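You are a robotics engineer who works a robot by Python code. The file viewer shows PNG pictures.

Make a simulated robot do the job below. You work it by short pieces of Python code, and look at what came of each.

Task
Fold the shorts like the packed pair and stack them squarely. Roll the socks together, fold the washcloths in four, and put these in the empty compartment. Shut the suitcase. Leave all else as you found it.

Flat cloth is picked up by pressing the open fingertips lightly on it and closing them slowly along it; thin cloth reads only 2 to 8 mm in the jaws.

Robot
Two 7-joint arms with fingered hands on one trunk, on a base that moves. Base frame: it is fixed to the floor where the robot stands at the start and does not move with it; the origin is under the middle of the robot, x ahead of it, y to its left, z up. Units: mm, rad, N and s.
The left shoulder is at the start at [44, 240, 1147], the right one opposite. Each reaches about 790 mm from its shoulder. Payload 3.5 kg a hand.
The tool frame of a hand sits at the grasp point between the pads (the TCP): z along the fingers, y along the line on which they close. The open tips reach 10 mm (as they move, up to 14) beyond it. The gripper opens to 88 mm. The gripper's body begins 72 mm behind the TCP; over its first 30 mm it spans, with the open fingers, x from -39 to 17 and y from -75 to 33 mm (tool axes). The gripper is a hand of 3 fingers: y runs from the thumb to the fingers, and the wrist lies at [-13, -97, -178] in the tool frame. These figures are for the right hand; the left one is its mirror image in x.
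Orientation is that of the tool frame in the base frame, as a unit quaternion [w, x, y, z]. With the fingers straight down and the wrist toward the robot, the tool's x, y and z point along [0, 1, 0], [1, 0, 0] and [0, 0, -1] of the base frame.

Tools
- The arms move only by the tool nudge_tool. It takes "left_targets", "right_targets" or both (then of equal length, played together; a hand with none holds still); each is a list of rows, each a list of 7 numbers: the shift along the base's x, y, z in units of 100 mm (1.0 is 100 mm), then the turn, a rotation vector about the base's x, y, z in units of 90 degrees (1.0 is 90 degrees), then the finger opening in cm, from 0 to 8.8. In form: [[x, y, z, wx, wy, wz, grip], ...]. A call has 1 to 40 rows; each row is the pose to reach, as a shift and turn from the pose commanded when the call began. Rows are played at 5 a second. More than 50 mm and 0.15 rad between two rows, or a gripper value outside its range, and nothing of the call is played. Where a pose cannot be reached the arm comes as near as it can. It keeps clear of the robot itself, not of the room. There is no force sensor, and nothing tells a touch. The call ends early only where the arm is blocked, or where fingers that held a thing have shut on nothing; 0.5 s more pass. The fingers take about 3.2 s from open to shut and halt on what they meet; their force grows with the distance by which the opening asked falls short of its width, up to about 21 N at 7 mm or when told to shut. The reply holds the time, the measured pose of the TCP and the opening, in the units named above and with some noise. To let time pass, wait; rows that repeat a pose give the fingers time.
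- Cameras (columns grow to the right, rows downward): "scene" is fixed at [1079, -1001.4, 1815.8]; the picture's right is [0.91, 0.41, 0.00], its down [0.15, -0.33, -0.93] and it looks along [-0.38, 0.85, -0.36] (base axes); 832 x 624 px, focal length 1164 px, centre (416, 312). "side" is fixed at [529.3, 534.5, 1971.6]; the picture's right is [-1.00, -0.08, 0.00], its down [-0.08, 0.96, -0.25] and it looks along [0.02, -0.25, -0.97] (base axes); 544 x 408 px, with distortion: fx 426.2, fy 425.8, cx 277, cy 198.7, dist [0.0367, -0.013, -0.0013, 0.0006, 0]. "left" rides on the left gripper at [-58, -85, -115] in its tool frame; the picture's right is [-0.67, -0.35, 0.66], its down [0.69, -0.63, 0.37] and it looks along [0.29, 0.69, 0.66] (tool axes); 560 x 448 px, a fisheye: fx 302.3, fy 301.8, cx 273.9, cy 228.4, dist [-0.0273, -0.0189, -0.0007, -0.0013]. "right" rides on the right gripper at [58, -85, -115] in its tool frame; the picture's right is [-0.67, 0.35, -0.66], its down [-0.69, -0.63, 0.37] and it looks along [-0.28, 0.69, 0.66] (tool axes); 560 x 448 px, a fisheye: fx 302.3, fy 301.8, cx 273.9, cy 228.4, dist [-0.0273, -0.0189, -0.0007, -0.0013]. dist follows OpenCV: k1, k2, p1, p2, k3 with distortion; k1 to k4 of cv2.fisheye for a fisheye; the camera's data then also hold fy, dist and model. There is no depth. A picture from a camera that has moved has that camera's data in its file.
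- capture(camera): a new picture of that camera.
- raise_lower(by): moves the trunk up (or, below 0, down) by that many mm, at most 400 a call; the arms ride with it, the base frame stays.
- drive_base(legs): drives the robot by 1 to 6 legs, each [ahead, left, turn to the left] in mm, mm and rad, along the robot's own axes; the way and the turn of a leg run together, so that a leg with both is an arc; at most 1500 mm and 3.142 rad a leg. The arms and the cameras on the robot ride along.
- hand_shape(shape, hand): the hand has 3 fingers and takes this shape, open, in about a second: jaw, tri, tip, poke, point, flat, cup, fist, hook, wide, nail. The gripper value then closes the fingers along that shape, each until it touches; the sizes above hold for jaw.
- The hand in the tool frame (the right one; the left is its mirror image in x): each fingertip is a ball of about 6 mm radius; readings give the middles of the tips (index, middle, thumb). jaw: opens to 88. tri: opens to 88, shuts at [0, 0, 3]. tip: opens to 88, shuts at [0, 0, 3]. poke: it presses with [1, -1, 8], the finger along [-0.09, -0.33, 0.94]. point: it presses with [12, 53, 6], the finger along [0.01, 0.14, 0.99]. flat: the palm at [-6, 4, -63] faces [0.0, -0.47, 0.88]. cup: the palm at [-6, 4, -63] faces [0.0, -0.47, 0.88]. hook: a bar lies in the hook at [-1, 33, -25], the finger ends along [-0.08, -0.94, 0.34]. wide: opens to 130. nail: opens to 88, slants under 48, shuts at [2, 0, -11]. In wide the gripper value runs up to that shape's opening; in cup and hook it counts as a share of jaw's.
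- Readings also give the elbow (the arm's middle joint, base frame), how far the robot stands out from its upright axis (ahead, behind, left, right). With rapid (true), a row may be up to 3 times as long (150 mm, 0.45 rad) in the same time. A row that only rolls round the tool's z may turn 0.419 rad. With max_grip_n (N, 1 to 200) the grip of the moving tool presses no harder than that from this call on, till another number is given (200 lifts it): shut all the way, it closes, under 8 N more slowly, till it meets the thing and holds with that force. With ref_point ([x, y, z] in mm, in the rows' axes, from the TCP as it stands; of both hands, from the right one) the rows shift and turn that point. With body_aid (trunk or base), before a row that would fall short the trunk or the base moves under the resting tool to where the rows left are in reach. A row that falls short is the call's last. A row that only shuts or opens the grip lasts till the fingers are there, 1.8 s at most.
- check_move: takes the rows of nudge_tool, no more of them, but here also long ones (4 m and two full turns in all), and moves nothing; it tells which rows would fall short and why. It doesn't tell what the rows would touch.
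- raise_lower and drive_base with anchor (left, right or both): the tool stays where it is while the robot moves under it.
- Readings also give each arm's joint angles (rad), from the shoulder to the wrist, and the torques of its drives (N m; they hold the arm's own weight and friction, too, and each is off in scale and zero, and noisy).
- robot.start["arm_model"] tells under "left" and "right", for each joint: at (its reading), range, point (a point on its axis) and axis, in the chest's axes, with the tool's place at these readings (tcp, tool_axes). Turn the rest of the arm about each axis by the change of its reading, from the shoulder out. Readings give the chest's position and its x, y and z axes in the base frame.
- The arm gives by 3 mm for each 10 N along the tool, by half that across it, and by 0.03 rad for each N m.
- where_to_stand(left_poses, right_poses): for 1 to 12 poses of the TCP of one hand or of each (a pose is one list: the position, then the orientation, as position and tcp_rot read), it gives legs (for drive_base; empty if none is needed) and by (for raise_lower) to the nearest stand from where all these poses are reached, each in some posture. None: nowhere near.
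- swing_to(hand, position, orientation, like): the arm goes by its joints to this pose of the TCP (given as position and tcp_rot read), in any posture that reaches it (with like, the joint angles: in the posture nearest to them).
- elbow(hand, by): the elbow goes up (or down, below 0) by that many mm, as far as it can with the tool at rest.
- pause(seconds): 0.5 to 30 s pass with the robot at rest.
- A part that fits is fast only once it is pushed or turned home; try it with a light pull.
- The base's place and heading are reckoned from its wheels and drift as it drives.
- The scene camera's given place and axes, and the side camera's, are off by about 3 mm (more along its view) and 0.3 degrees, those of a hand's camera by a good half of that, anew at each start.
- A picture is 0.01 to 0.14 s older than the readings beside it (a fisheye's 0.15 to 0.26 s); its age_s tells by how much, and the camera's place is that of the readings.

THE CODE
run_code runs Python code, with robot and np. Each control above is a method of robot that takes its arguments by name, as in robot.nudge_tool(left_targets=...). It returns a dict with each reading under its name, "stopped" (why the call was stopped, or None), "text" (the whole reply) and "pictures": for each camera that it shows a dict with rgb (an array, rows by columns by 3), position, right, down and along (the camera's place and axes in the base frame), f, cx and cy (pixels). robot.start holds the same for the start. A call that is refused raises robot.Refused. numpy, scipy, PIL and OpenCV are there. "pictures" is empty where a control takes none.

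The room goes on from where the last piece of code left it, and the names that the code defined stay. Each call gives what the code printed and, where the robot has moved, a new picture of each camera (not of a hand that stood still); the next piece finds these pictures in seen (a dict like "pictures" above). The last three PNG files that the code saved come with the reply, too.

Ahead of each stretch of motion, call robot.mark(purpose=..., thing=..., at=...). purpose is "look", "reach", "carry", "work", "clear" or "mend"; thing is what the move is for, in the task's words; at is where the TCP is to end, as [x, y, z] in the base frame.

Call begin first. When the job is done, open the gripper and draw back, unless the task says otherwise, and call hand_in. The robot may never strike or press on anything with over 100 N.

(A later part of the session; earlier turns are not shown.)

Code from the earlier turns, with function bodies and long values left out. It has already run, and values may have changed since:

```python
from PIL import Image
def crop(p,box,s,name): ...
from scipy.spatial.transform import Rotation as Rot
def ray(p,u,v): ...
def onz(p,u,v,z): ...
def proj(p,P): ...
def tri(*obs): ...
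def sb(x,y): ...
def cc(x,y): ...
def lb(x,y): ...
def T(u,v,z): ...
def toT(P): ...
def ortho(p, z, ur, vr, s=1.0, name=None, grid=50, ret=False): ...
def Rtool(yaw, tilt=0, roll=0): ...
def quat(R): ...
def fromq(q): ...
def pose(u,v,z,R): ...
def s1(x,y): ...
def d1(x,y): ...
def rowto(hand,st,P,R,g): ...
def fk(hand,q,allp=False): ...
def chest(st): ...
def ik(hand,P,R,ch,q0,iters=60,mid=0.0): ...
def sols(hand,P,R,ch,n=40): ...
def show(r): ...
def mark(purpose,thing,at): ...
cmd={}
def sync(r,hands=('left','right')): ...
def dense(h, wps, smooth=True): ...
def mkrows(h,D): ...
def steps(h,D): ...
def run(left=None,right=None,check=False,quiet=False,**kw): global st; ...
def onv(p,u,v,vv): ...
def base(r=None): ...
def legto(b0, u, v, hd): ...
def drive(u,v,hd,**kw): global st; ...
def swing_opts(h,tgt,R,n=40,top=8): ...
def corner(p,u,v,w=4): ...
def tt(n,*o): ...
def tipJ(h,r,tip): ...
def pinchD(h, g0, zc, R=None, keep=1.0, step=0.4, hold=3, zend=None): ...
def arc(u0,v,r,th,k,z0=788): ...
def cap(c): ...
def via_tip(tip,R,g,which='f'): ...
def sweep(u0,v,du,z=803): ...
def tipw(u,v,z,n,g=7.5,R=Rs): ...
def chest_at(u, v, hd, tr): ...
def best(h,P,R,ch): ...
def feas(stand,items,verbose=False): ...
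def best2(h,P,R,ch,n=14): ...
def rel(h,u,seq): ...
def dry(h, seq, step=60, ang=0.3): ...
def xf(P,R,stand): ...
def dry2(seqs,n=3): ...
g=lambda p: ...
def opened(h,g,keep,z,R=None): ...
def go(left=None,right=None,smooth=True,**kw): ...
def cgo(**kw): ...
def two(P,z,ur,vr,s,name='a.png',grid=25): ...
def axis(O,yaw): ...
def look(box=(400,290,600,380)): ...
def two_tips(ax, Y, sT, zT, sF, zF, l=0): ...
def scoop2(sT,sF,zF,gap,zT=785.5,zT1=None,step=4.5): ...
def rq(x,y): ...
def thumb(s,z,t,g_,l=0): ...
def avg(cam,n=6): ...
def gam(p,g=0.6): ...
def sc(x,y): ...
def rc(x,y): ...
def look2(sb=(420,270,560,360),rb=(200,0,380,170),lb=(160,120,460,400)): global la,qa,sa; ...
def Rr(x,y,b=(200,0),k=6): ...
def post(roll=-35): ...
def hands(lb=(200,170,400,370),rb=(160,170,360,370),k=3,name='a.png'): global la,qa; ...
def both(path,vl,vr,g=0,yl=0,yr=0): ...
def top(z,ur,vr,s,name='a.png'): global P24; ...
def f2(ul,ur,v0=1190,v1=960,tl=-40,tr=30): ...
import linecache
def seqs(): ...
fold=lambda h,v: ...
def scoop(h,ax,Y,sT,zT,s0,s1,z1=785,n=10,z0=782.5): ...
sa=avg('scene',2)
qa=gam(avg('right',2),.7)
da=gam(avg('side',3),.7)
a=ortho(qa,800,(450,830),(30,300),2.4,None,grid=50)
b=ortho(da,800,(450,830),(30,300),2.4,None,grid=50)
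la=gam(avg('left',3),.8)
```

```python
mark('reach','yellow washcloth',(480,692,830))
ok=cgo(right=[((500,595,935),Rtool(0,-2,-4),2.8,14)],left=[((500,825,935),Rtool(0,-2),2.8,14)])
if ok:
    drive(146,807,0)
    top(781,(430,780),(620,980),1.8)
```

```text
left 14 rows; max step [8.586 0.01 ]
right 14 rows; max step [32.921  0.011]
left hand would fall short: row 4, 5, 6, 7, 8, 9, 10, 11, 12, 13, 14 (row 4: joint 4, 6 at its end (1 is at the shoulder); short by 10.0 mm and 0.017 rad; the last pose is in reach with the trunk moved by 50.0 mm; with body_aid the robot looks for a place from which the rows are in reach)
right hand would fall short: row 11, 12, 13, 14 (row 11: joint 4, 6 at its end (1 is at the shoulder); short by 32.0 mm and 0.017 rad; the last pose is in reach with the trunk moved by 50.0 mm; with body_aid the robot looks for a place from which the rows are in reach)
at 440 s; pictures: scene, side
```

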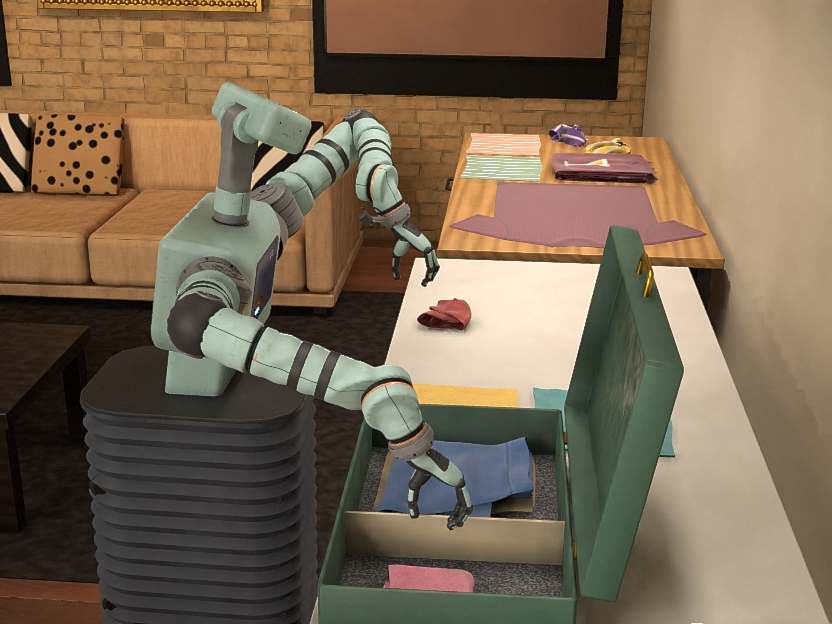

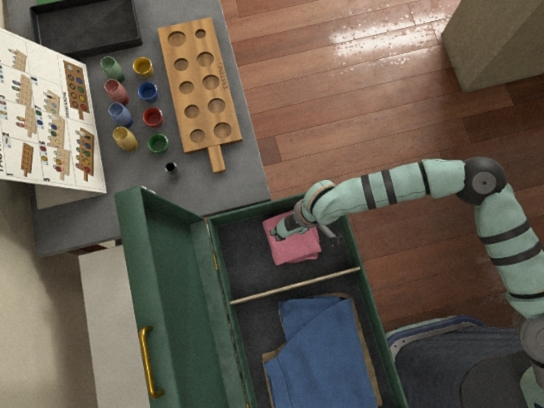

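```python
def foldseq(h,v,u0,ro=0): return [(h,(u0+30,v,900),Rtool(0,-15,ro)),(h,(u0+12,v,825),Rtool(0,-3,ro)),(h,(u0+8,v,789),Rtool(0,0,ro)),(h,(u0+70,v,865),Rtool(0,-18,ro)),(h,(u0+170,v,885),Rtool(0,-32,ro)),(h,(720,v,798),Rtool(0,-44,ro)),(h,(745,v,810),Rtool(0,-34,ro))]
for sd in [(130,807,0,209),(115,807,0,209),(100,807,0,209),(130,807,0,230)]:
    L=foldseq('left',920,473);R=foldseq('right',692,466,-6)
    print(sd,feas(sd,L),feas(sd,R))
    if sd[3]==209: print(dry2({'left':[(p,r,sd) for _,p,r in L],'right':[(p,r,sd) for _,p,r in R]}))
```

```text
(130, 807, 0, 209) [0.14, 0.07, 0.13, 0.34, 0.95, 0.16, 0.59] [0.14, 0.09, 0.14, 0.34, 0.93, -1.0, 0.52]
right hand would fall short: row 18 (row 18: the arm is stretched; short by 4.0 mm and 0.0 rad; another posture of the arm reaches the last pose; with body_aid the robot looks for a place from which the rows are in reach)
(115, 807, 0, 209) [0.19, 0.12, 0.17, 0.4, 0.95, -1.0, 0.16] [0.19, 0.13, 0.18, 0.4, 0.94, -1.0, -1.0]
left hand would fall short: row 18, 19, 20 (row 18: the arm is stretched; short by 14.0 mm and 0.017 rad; another posture of the arm reaches the last pose; with body_aid the robot looks for a place from which the rows are in reach
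right hand would fall short: row 18, 19, 20, 21 (row 18: the arm is stretched; short by 15.0 mm and 0.035 rad; the last pose is in reach with the trunk moved by -100.0 mm; with body_aid the robot looks for a place from which the r
(100, 807, 0, 209) [0.24, 0.16, 0.21, 0.46, 0.95, -1.0, -1.0] [0.24, 0.17, 0.22, 0.46, 0.95, -1.0, -1.0]
left hand would fall short: row 18, 19, 20, 21 (row 18: the arm is stretched; short by 25.0 mm and 0.035 rad; the last pose is in reach with the trunk moved by -100.0 mm; with body_aid the robot looks for a place from which the ro
right hand would fall short: row 18, 19, 20, 21 (row 18: the arm is stretched; short by 27.0 mm and 0.052 rad; the last pose is in reach with the trunk moved by -150.0 mm; with body_aid the robot looks for a place from which the r
(130, 807, 0, 230) [0.18, 0.14, 0.21, 0.4, 1.01, -1.0, 0.16] [0.19, 0.16, 0.22, 0.4, 0.98, -1.0, -1.0]
at 440 s; pictures: scene, side
```

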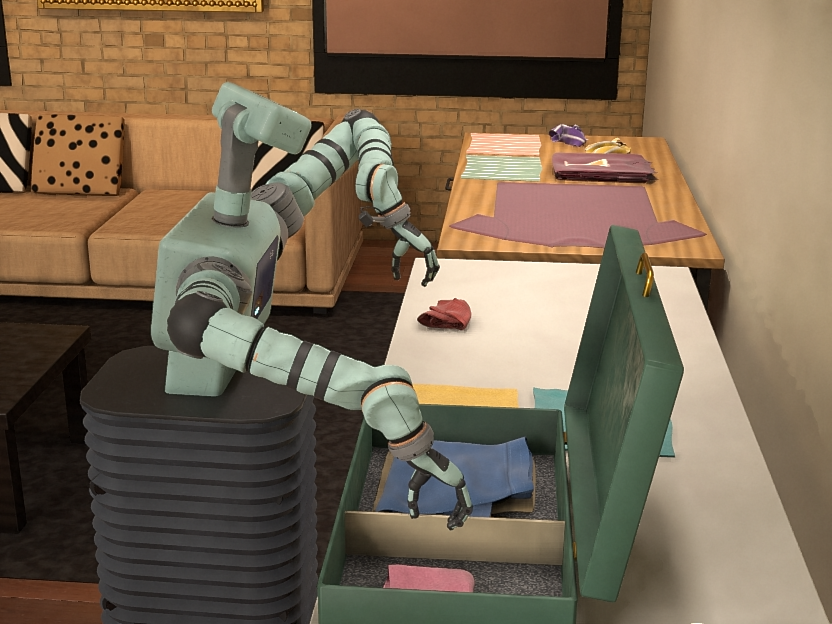

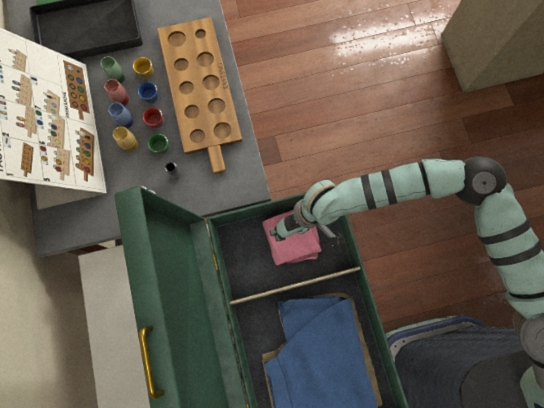

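```python
mark('reach','yellow washcloth',(480,692,830))
ok=cgo(right=[((540,595,930),Rtool(0,-15,-4),2.8,13)],left=[((540,825,930),Rtool(0,-15),2.8,13)])
if ok:
    drive(125,807,0)
    top(781,(430,780),(620,980),1.8)
```

```text
left 13 rows; max step [9.585 0.012]
right 13 rows; max step [34.782  0.009]
every row is in reach
left: T[539.5 826.2 930.1] y[ 0.97 -0.   -0.26] z[-0.26  0.   -0.97] open 27.9 el[ 472. 1109. 1226.] q[ 1.85  1.08 -1.65  2.35  1.66 -1.5   2.18]
    tips [[-5.6, 20.0, 3.4], [9.2, 20.3, 2.6], [-0.2, -21.5, 3.4]] tq [11.07, 2.65, 5.84, -0.81, -0.34, -0.06, 0.05]
right: T[539.6 595.9 930.6] y[ 0.97 -0.   -0.26] z[-0.26 -0.07 -0.96] open 28.1 el[ 476.  318. 1201.] q[ 1.74  1.03 -1.51  2.32  1.74 -1.7   2.2 ]
    tips [[4.7, 19.8, 2.7], [-9.2, 20.1, 2.7], [-0.1, -21.0, 3.4]] tq [15.85, 3.36, 6.62, -0.96, -0.08, -0.02, -0.03]
base [152. 710.] hd -0.4 chest [ 170.  713. 1131.] bow 9.4 travel [-209.0, 245.0] t 443.5
left joints allow a turn about the tool's z of: [2.269, -1.571]
right joints allow a turn about the tool's z of: [1.396, -2.269]
leg [-27.397  97.124   0.007]
left: T[511.8 927.1 929.4] y[ 0.97  0.   -0.26] z[-0.26  0.   -0.97] open 27.9 el[ 441. 1208. 1226.] q[ 1.85  1.08 -1.65  2.35  1.66 -1.5   2.18]
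    tips [[-5.6, 20.0, 3.4], [9.2, 20.3, 2.6], [-0.2, -21.5, 3.4]] tq [11.29, 1.79, 6.07, -1.3, -0.25, -0.11, 0.05]
right: T[513.7 696.2 930.7] y[ 0.97  0.01 -0.26] z[-0.26 -0.08 -0.96] open 28.1 el[ 453.  418. 1201.] q[ 1.74  1.03 -1.51  2.32  1.74 -1.7   2.2 ]
    tips [[4.7, 19.8, 2.7], [-9.2, 20.1, 2.7], [-0.1, -21.0, 3.4]] tq [14.85, 3.47, 6.4, -1.3, -0.17, -0.05, -0.06]
base [122. 809.] hd 0.2 chest [ 143.  810. 1131.] bow 9.4 travel [-209.0, 246.0] t 445.3
at 445 s; pictures: scene, right, left, side, a.png
```

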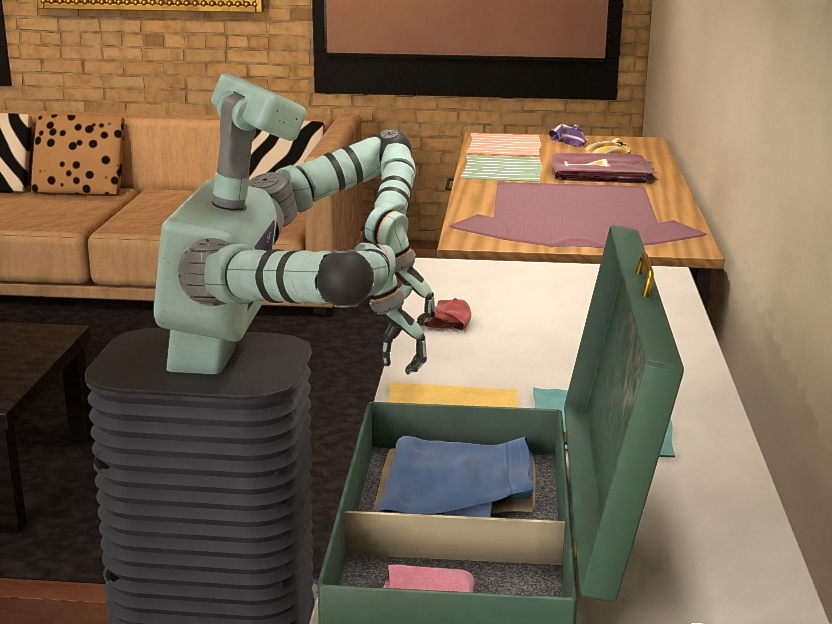

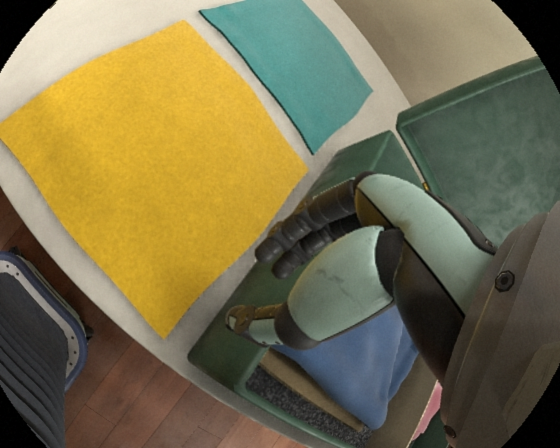

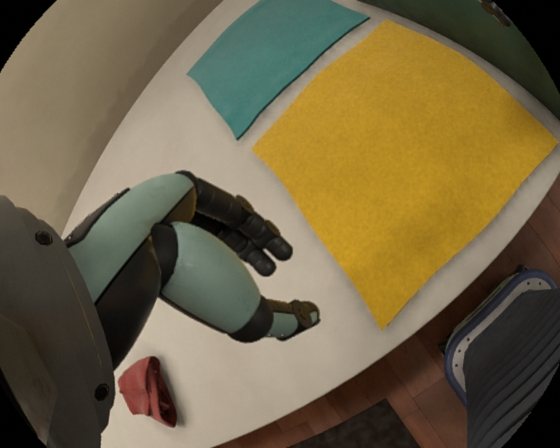

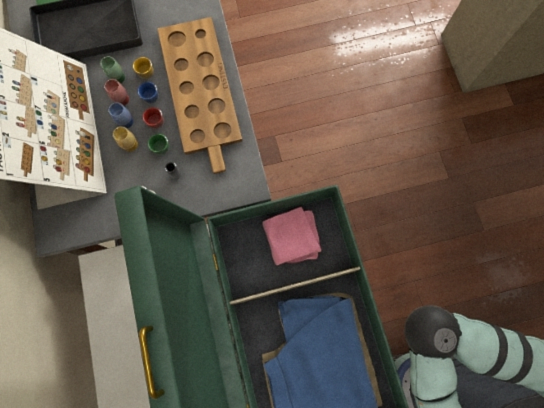

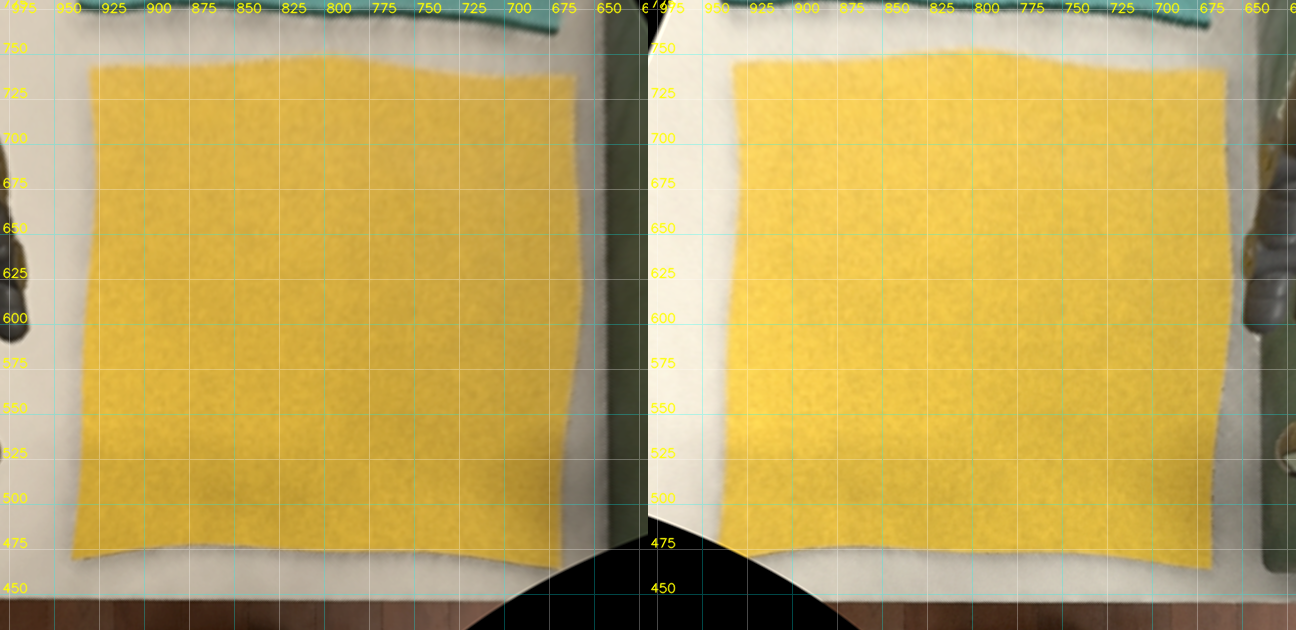

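```python
def rolled(w,ro): return (w[0],w[1]*Rot.from_rotvec([0,np.radians(ro),0]))+tuple(w[2:])
def thumb_in(ax,Y,s0,s1,sF,zF,zT=786,ro=0,n=7,hold=3):
    D=[rolled(two_tips(ax,Y,s0+(s1-s0)*f,zT,sF,zF),ro) for f in np.linspace(0,1,n+1)[1:]]
    D+=[(D[-1][0]+ax(2,0.5)-ax(0,0),D[-1][1],0.0)]*hold
    return D
axL=axis((472.5,921),0);axR=axis((466,690),0)
mark('reach','yellow washcloth',axR(20,789))
def app(ax,ro): return [rolled((ax(22,860),Rtool(0,-8),2.8,4),ro),rolled(two_tips(ax,0,-12,802,29,802)+(4,),ro),rolled(two_tips(ax,0,-12,786,29,786.3)+(3,),ro)]
if cgo(left=app(axL,0),right=app(axR,-4)):
    run(thumb_in(axL,0,-12,12,29,786.3),thumb_in(axR,0,-12,12,29,786.3,ro=-4))
hands();crop(gam(avg('scene',3),.8),(350,340,480,420),8,'b.png')
```

```text
left 11 rows; max step [23.692  0.035]
right 11 rows; max step [24.951  0.035]
every row is in reach
left: T[481.3 920.  791.5] y[ 1.   -0.    0.02] z[ 0.02 -0.   -1.  ] open 28.3 el[ 471. 1173. 1097.] q[ 1.47  0.81 -1.9   2.38  0.94 -1.82  2.74]
    tips [[-5.6, 20.0, 3.4], [9.2, 20.3, 2.6], [-0.2, -21.5, 3.4]] tq [7.78, 1.58, 2.52, 2.84, 0.37, 0.34, 0.09]
right: T[474.5 689.6 791.3] y[1.   0.   0.01] z[ 0.01 -0.07 -1.  ] open 28.3 el[ 462.  435. 1075.] q[ 1.37  0.83 -1.81  2.4   1.02 -1.96  2.69]
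    tips [[4.7, 19.8, 2.7], [-9.2, 20.1, 2.7], [-0.1, -21.0, 3.4]] tq [10.24, 3.19, 2.59, 0.95, 0.55, 0.36, -0.06]
base [122. 809.] hd 0.2 chest [ 141.  810. 1132.] bow 9.3 travel [-209.0, 246.0] t 447.9
left joints allow a turn about the tool's z of: [4.712, -0.175]
right joints allow a turn about the tool's z of: [0.175, -4.014]
!! resynced
STOPPED: stopped in row 10 (left hand): the held thing left the tool; the commanded pose is now the measured one
left: T[495.  920.  792.3] y[ 1.   -0.    0.02] z[ 0.02 -0.   -1.  ] open 0.0 el[ 470. 1176. 1101.] q[ 1.48  0.82 -1.89  2.35  0.93 -1.78  2.7 ]
    tips [[-6.2, 0.6, 2.5], [8.9, -1.6, 2.6], [1.0, 8.0, -0.2]] tq [10.21, 2.33, 3.62, 2.65, 0.06, -0.07, 0.12]
right: T[489.3 689.7 791.9] y[1.   0.   0.02] z[ 0.02 -0.07 -1.  ] open 0.0 el[ 463.  435. 1079.] q[ 1.38  0.83 -1.8   2.37  1.01 -1.92  2.65]
    tips [[4.9, 1.0, 3.2], [-9.4, 0.5, 2.9], [-1.5, 3.0, 2.1]] tq [12.82, 3.45, 4.32, 0.95, 0.0, -0.25, -0.03]
base [122. 809.] hd 0.1 chest [ 142.  810. 1131.] bow 9.3 travel [-209.0, 245.0] t 451.3
left joints allow a turn about the tool's z of: [4.538, -0.349]
right joints allow a turn about the tool's z of: [0.175, -3.84]
stopped in row 10 (left hand): the held thing left the tool; the commanded pose is now the measured one
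at 451 s; pictures: scene, right, left, side, a.png, b.png
```

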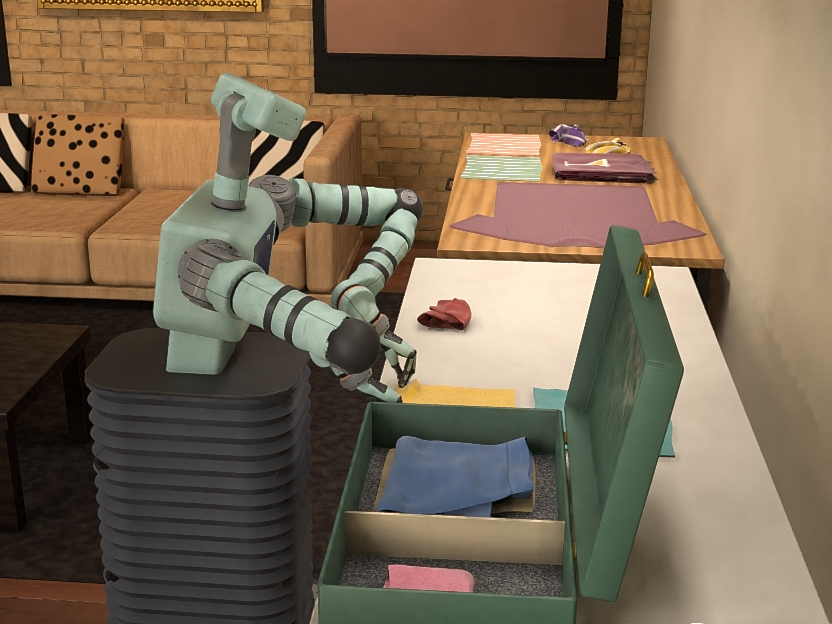

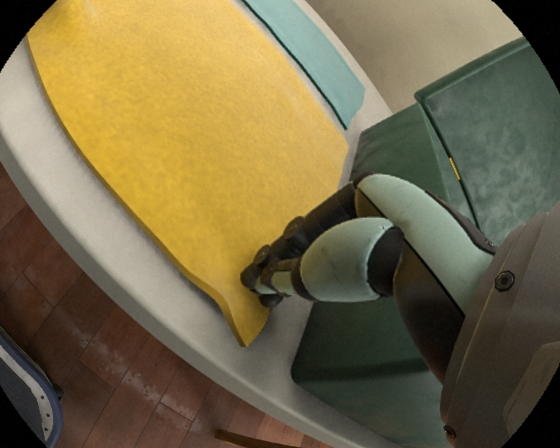

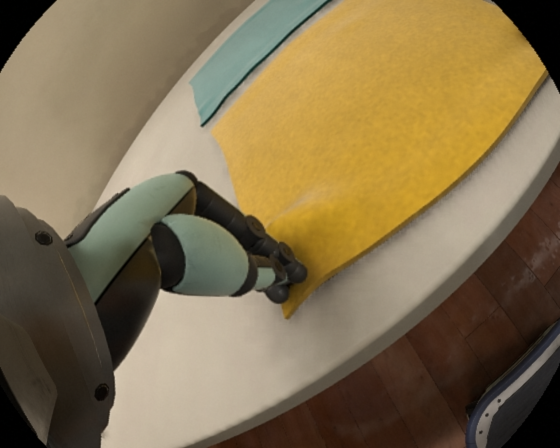

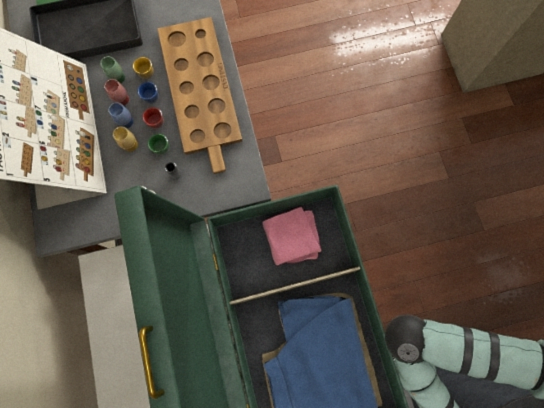

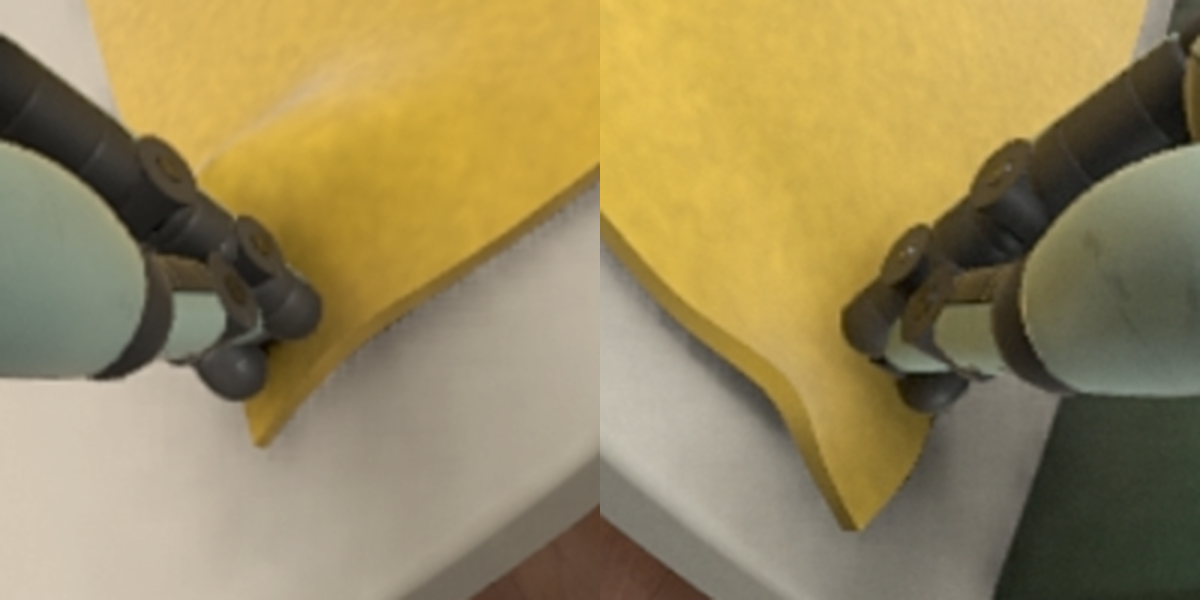

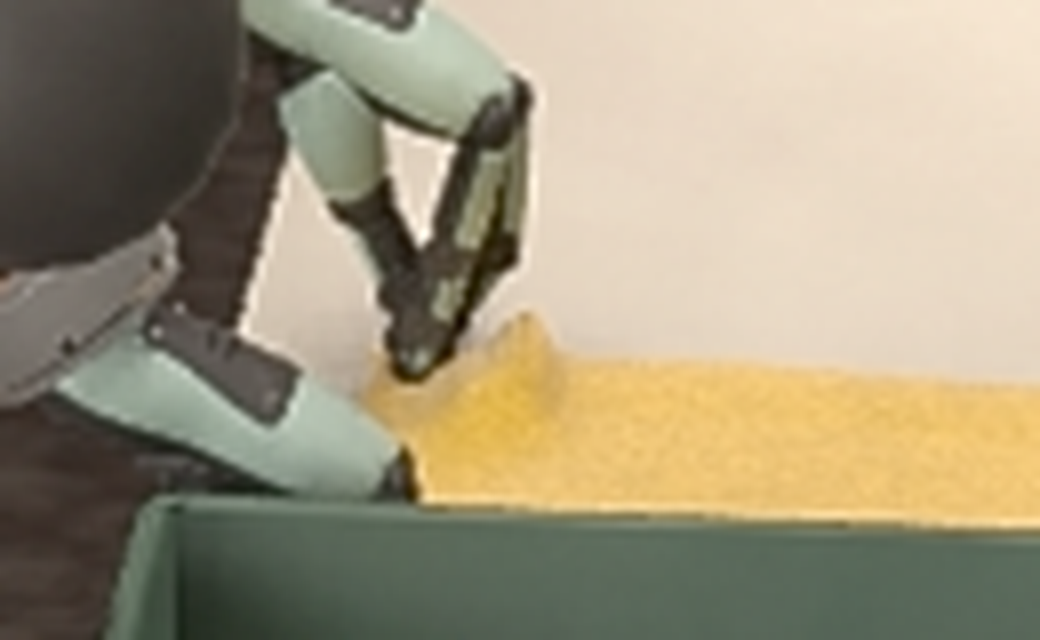

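```python
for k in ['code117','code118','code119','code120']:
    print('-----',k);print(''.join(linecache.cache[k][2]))
top(783,(430,620),(640,970),2.0)
print(cmd['left'][0],cmd['right'][0])
```

```text
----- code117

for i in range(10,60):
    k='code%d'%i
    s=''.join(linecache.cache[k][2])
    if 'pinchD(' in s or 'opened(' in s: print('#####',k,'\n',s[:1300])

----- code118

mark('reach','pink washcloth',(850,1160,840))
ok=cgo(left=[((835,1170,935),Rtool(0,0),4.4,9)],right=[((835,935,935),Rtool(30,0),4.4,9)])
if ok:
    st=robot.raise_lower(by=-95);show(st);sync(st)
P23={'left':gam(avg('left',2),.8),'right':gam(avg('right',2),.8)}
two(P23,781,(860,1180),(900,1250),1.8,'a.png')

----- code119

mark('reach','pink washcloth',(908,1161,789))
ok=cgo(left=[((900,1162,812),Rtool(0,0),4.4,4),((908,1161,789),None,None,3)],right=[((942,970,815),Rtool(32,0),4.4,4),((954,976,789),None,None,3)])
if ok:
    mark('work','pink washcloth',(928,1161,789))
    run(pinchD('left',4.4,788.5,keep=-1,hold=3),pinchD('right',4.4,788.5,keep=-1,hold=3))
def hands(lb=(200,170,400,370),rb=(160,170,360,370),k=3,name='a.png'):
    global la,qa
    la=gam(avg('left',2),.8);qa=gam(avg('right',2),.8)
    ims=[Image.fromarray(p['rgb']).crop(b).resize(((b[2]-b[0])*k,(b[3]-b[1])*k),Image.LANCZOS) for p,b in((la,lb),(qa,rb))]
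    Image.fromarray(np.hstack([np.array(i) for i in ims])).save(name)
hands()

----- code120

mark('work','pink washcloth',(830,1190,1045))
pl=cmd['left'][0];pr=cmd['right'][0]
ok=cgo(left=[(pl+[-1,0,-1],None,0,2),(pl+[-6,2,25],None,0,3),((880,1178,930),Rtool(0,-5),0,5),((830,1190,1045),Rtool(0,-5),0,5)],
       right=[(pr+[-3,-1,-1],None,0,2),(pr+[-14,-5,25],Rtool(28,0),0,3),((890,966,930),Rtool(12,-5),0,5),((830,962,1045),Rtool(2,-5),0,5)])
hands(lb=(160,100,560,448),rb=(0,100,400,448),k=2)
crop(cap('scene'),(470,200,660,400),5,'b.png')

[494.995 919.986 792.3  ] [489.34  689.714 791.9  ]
at 451 s; pictures: a.png
```

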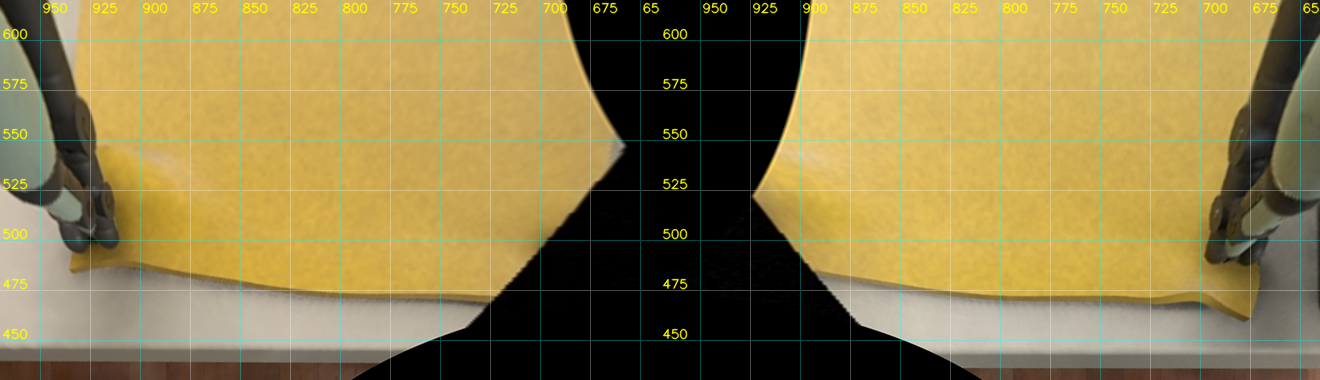

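```python
axL=axis((488,918),0);axR=axis((467,690),0)
mark('mend','yellow washcloth',axR(25,789))
def app2(ax,ro): return [rolled(two_tips(ax,0,2,803,30,801)+(3,),ro),rolled(two_tips(ax,0,-12,802,34,800)+(4,),ro),rolled(two_tips(ax,0,-12,787.2,34,784.8)+(3,),ro)]
if cgo(left=app2(axL,0),right=app2(axR,-3)):
    fs=np.linspace(0,1,7)[1:]
    run([two_tips(axL,0,-12+22*f,787.2,34,784.8) for f in fs],[rolled(two_tips(axR,0,-12+22*f,787.2,34,784.8),-3) for f in fs])
hands()
```

```text
left 10 rows; max step [7.613 0.031]
right 10 rows; max step [7.113 0.031]
every row is in reach
left: T[499.5 917.3 792.5] y[ 1.   -0.   -0.04] z[-0.04  0.   -1.  ] open 33.5 el[ 470. 1177. 1109.] q[ 1.5   0.84 -1.86  2.31  0.98 -1.67  2.6 ]
    tips [[-4.9, 22.7, 2.9], [9.7, 21.4, 3.1], [0.1, -23.7, 2.8]] tq [7.27, 2.67, 1.14, 1.95, 0.92, 0.48, 0.0]
right: T[478.4 690.1 792.3] y[ 1.   -0.   -0.04] z[-0.04 -0.05 -1.  ] open 34.0 el[ 460.  430. 1082.] q[ 1.38  0.85 -1.78  2.38  1.04 -1.87  2.61]
    tips [[5.1, 23.4, 2.5], [-9.5, 21.9, 3.0], [0.2, -23.1, 2.2]] tq [9.77, 3.14, 1.73, 0.61, 0.72, 0.6, -0.07]
base [122. 809.] hd 0.1 chest [ 140.  809. 1132.] bow 9.2 travel [-209.0, 245.0] t 453.8
left joints allow a turn about the tool's z of: [4.538, -0.349]
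right joints allow a turn about the tool's z of: [0.349, -4.014]
left: T[509.4 917.5 791.7] y[ 1.   -0.   -0.09] z[-0.09 -0.   -1.  ] open 12.6 el[ 470. 1180. 1116.] q[ 1.52  0.85 -1.84  2.26  1.02 -1.57  2.5 ]
    tips [[-5.2, 10.3, 1.8], [8.4, 9.6, 1.5], [-1.3, -4.8, 0.4]] tq [8.86, 2.7, 2.34, 0.05, 0.2, 0.23, -0.01]
right: T[488.3 689.9 791.3] y[ 1.   -0.   -0.09] z[-0.09 -0.05 -0.99] open 11.7 el[ 460.  426. 1089.] q[ 1.4   0.87 -1.75  2.33  1.07 -1.76  2.51]
    tips [[5.6, 9.0, 1.6], [-9.0, 8.7, 2.1], [1.2, -5.9, 0.4]] tq [11.81, 4.15, 3.16, -0.25, 0.22, 0.05, -0.1]
base [122. 809.] hd 0.2 chest [ 140.  810. 1132.] bow 9.2 travel [-209.0, 245.0] t 455.5
left joints allow a turn about the tool's z of: [4.538, -0.349]
right joints allow a turn about the tool's z of: [0.349, -1.571]
at 456 s; pictures: scene, right, left, side, a.png
```

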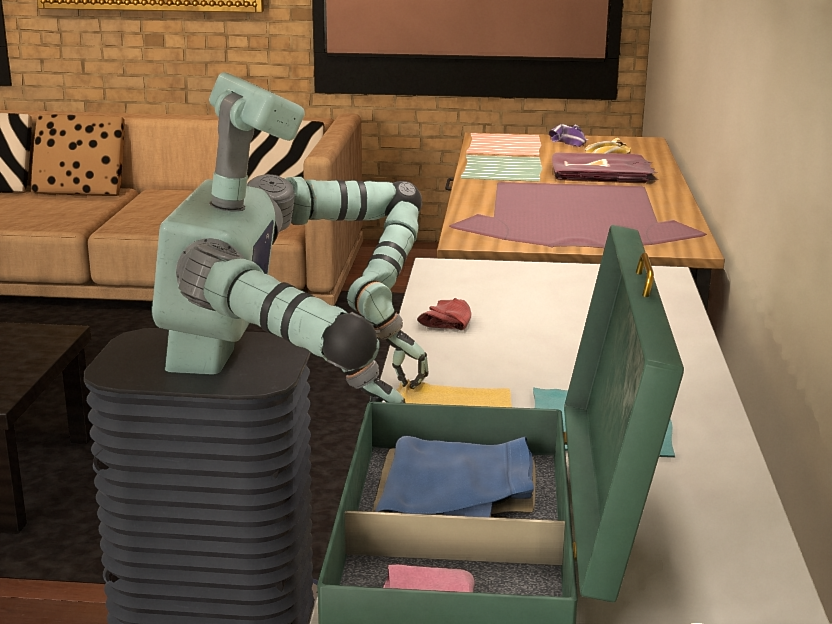

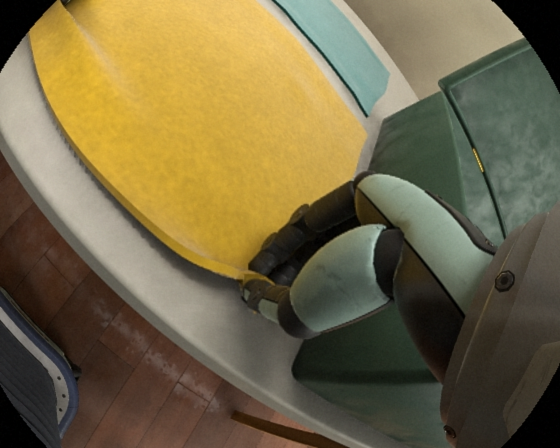

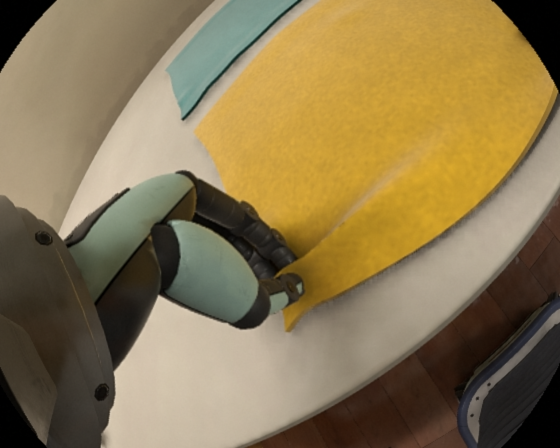

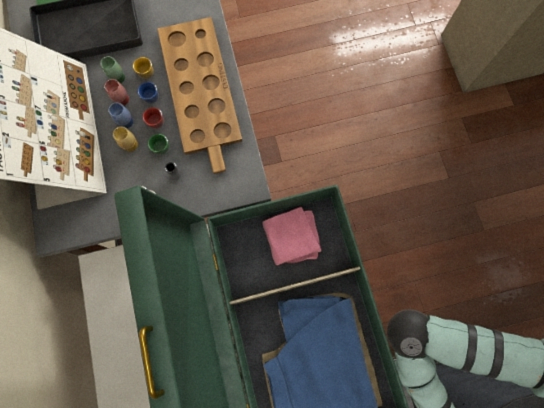

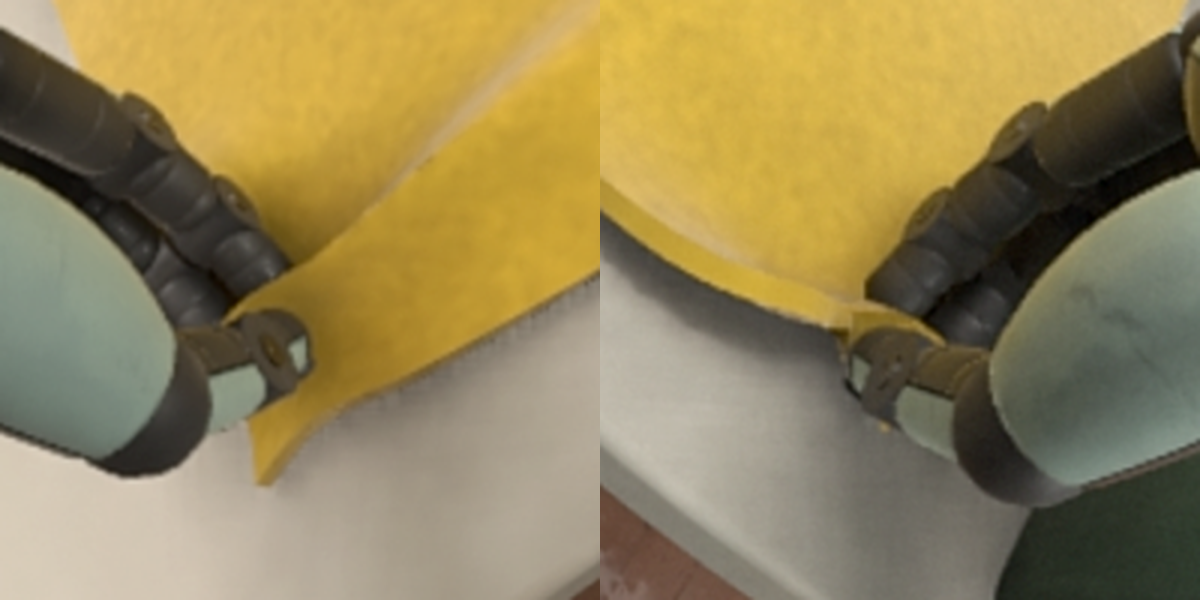

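```python
mark('work','yellow washcloth',(590,690,878))
pl,Rl,_=cmd['left'];pr,Rr,_=cmd['right']
run([(pl+[2,0,.5],Rl,0.0)]*2,[(pr+[2,0,.5],Rr,0.0)]*2,quiet=True)
ok=cgo(left=[((520,917,820),Rtool(0,-10),0,3),((560,915,868),Rtool(0,-20),0,3),((600,914,875),Rtool(0,-28),0,3)],
       right=[((500,690,820),Rtool(0,-10,-4),0,3),((548,690,874),Rtool(0,-20,-5),0,3),((600,689,888),Rtool(0,-28,-6),0,3)])
top(781,(480,800),(620,980),1.8)
crop(gam(avg('scene',3),.8),(380,320,560,420),6,'b.png')
```

```text
left 9 rows; max step [24.777  0.058]
right 9 rows; max step [28.221  0.058]
every row is in reach
left: T[600.5 913.6 874. ] y[ 0.88 -0.   -0.47] z[-0.47 -0.   -0.88] open 3.1 el[ 475. 1166. 1185.] q[ 1.74  0.88 -1.69  1.78  1.88 -1.34  1.66]
    tips [[-5.0, 7.9, 2.5], [9.8, 5.3, 2.6], [1.9, -2.2, 0.5]] tq [14.22, 4.42, 5.75, -0.92, -0.29, -0.18, 0.05]
right: T[600.4 688.9 887.3] y[ 0.88  0.   -0.47] z[-0.47 -0.1  -0.88] open 4.9 el[ 473.  446. 1171.] q[ 1.68  0.9  -1.55  1.78  1.91 -1.57  1.68]
    tips [[0.6, 7.4, 1.1], [-9.0, 6.3, 2.3], [-0.9, -6.9, 0.3]] tq [17.96, 4.64, 6.67, -1.33, -0.15, -0.39, -0.11]
base [122. 809.] hd 0.2 chest [ 144.  810. 1131.] bow 9.4 travel [-209.0, 245.0] t 459.1
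left joints allow a turn about the tool's z of: [1.92, -1.396]
right joints allow a turn about the tool's z of: [1.396, -1.92]
at 459 s; pictures: scene, right, left, side, a.png, b.png
```

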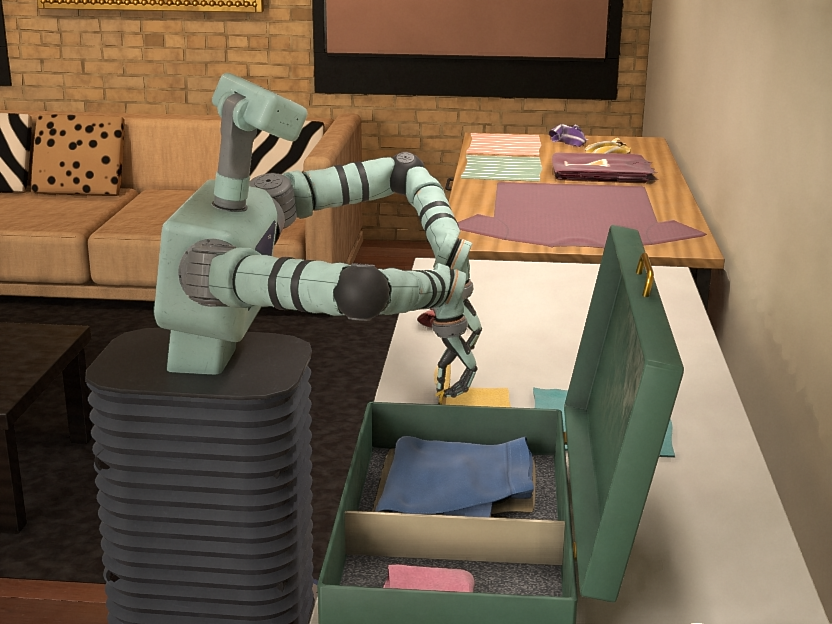

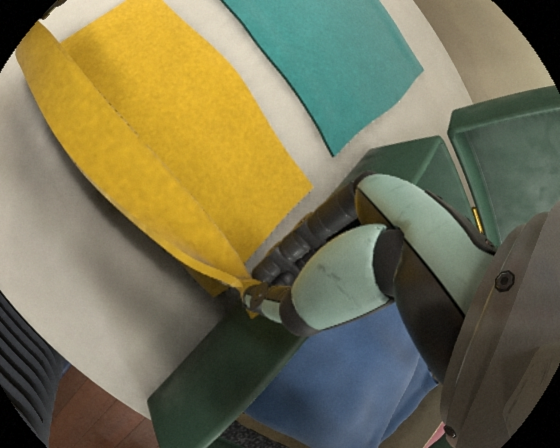

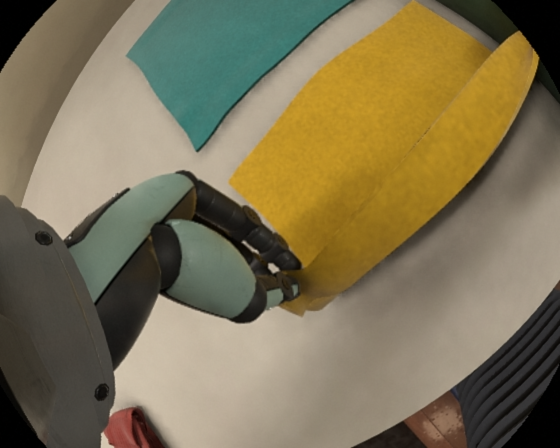

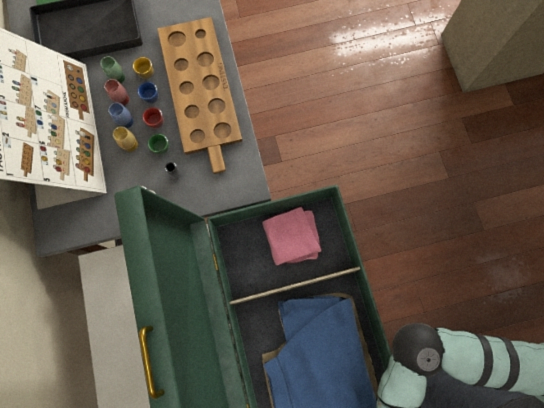

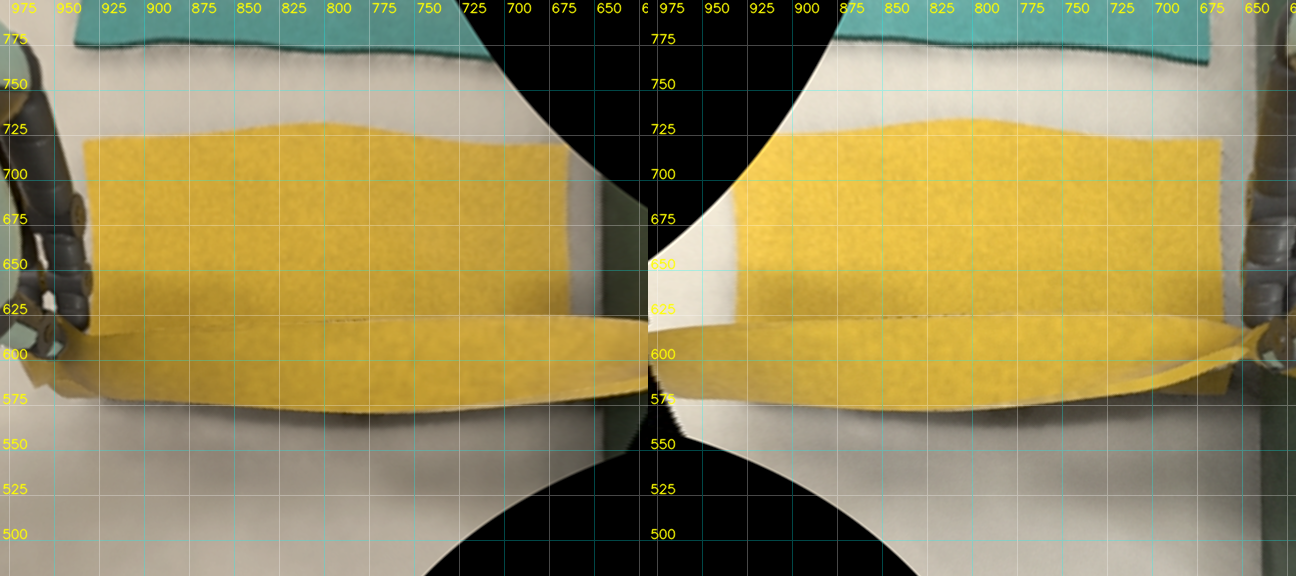

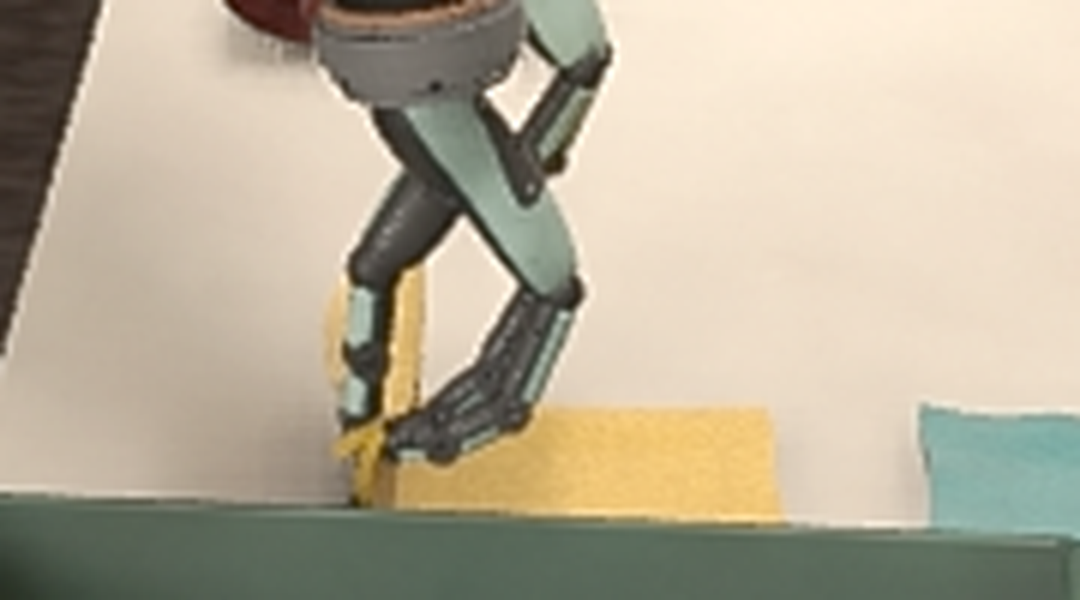

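```python
mark('work','yellow washcloth',(697,686,798))
ok=cgo(left=[((645,913,852),Rtool(0,-38),0,3),((672,912,822),Rtool(0,-43),0,3),((682,912,798),Rtool(0,-44),0,3)],
       right=[((652,688,862),Rtool(0,-38,-7),0,3),((685,687,826),Rtool(0,-43,-8),0,3),((697,686,798),Rtool(0,-44,-8),0,3)])
top(786,(540,800),(620,980),1.9)
hands(name='b.png')
```

```text
left 9 rows; max step [21.241  0.058]
right 9 rows; max step [24.329  0.058]
every row is in reach
left: T[682.6 911.4 798.3] y[ 0.72 -0.01 -0.69] z[-0.69 -0.   -0.72] open 2.9 el[ 498. 1064. 1090.] q[ 1.54  0.45 -1.6   0.8   2.25 -1.57  1.08]
    tips [[-5.0, 7.9, 2.5], [9.8, 5.3, 2.6], [1.9, -3.0, 0.9]] tq [15.54, 4.1, 3.16, -1.97, -0.56, -0.14, -0.02]
right: T[697.6 686.6 797.3] y[ 0.72  0.   -0.69] z[-0.68 -0.14 -0.72] open 4.3 el[ 496.  582. 1076.] q[ 1.52  0.36 -1.49  0.6   2.13 -1.72  0.99]
    tips [[0.6, 7.4, 1.1], [-9.5, 4.2, 2.3], [-1.2, -6.9, 2.2]] tq [21.07, 6.03, 2.83, -1.3, -0.36, -0.29, -0.07]
base [122. 809.] hd 0.1 chest [ 143.  810. 1131.] bow 9.4 travel [-209.0, 245.0] t 461.4
left joints allow a turn about the tool's z of: [0.698, -0.524]
right joints allow a turn about the tool's z of: [0.349, -0.349]
at 461 s; pictures: scene, right, left, side, a.png, b.png
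```

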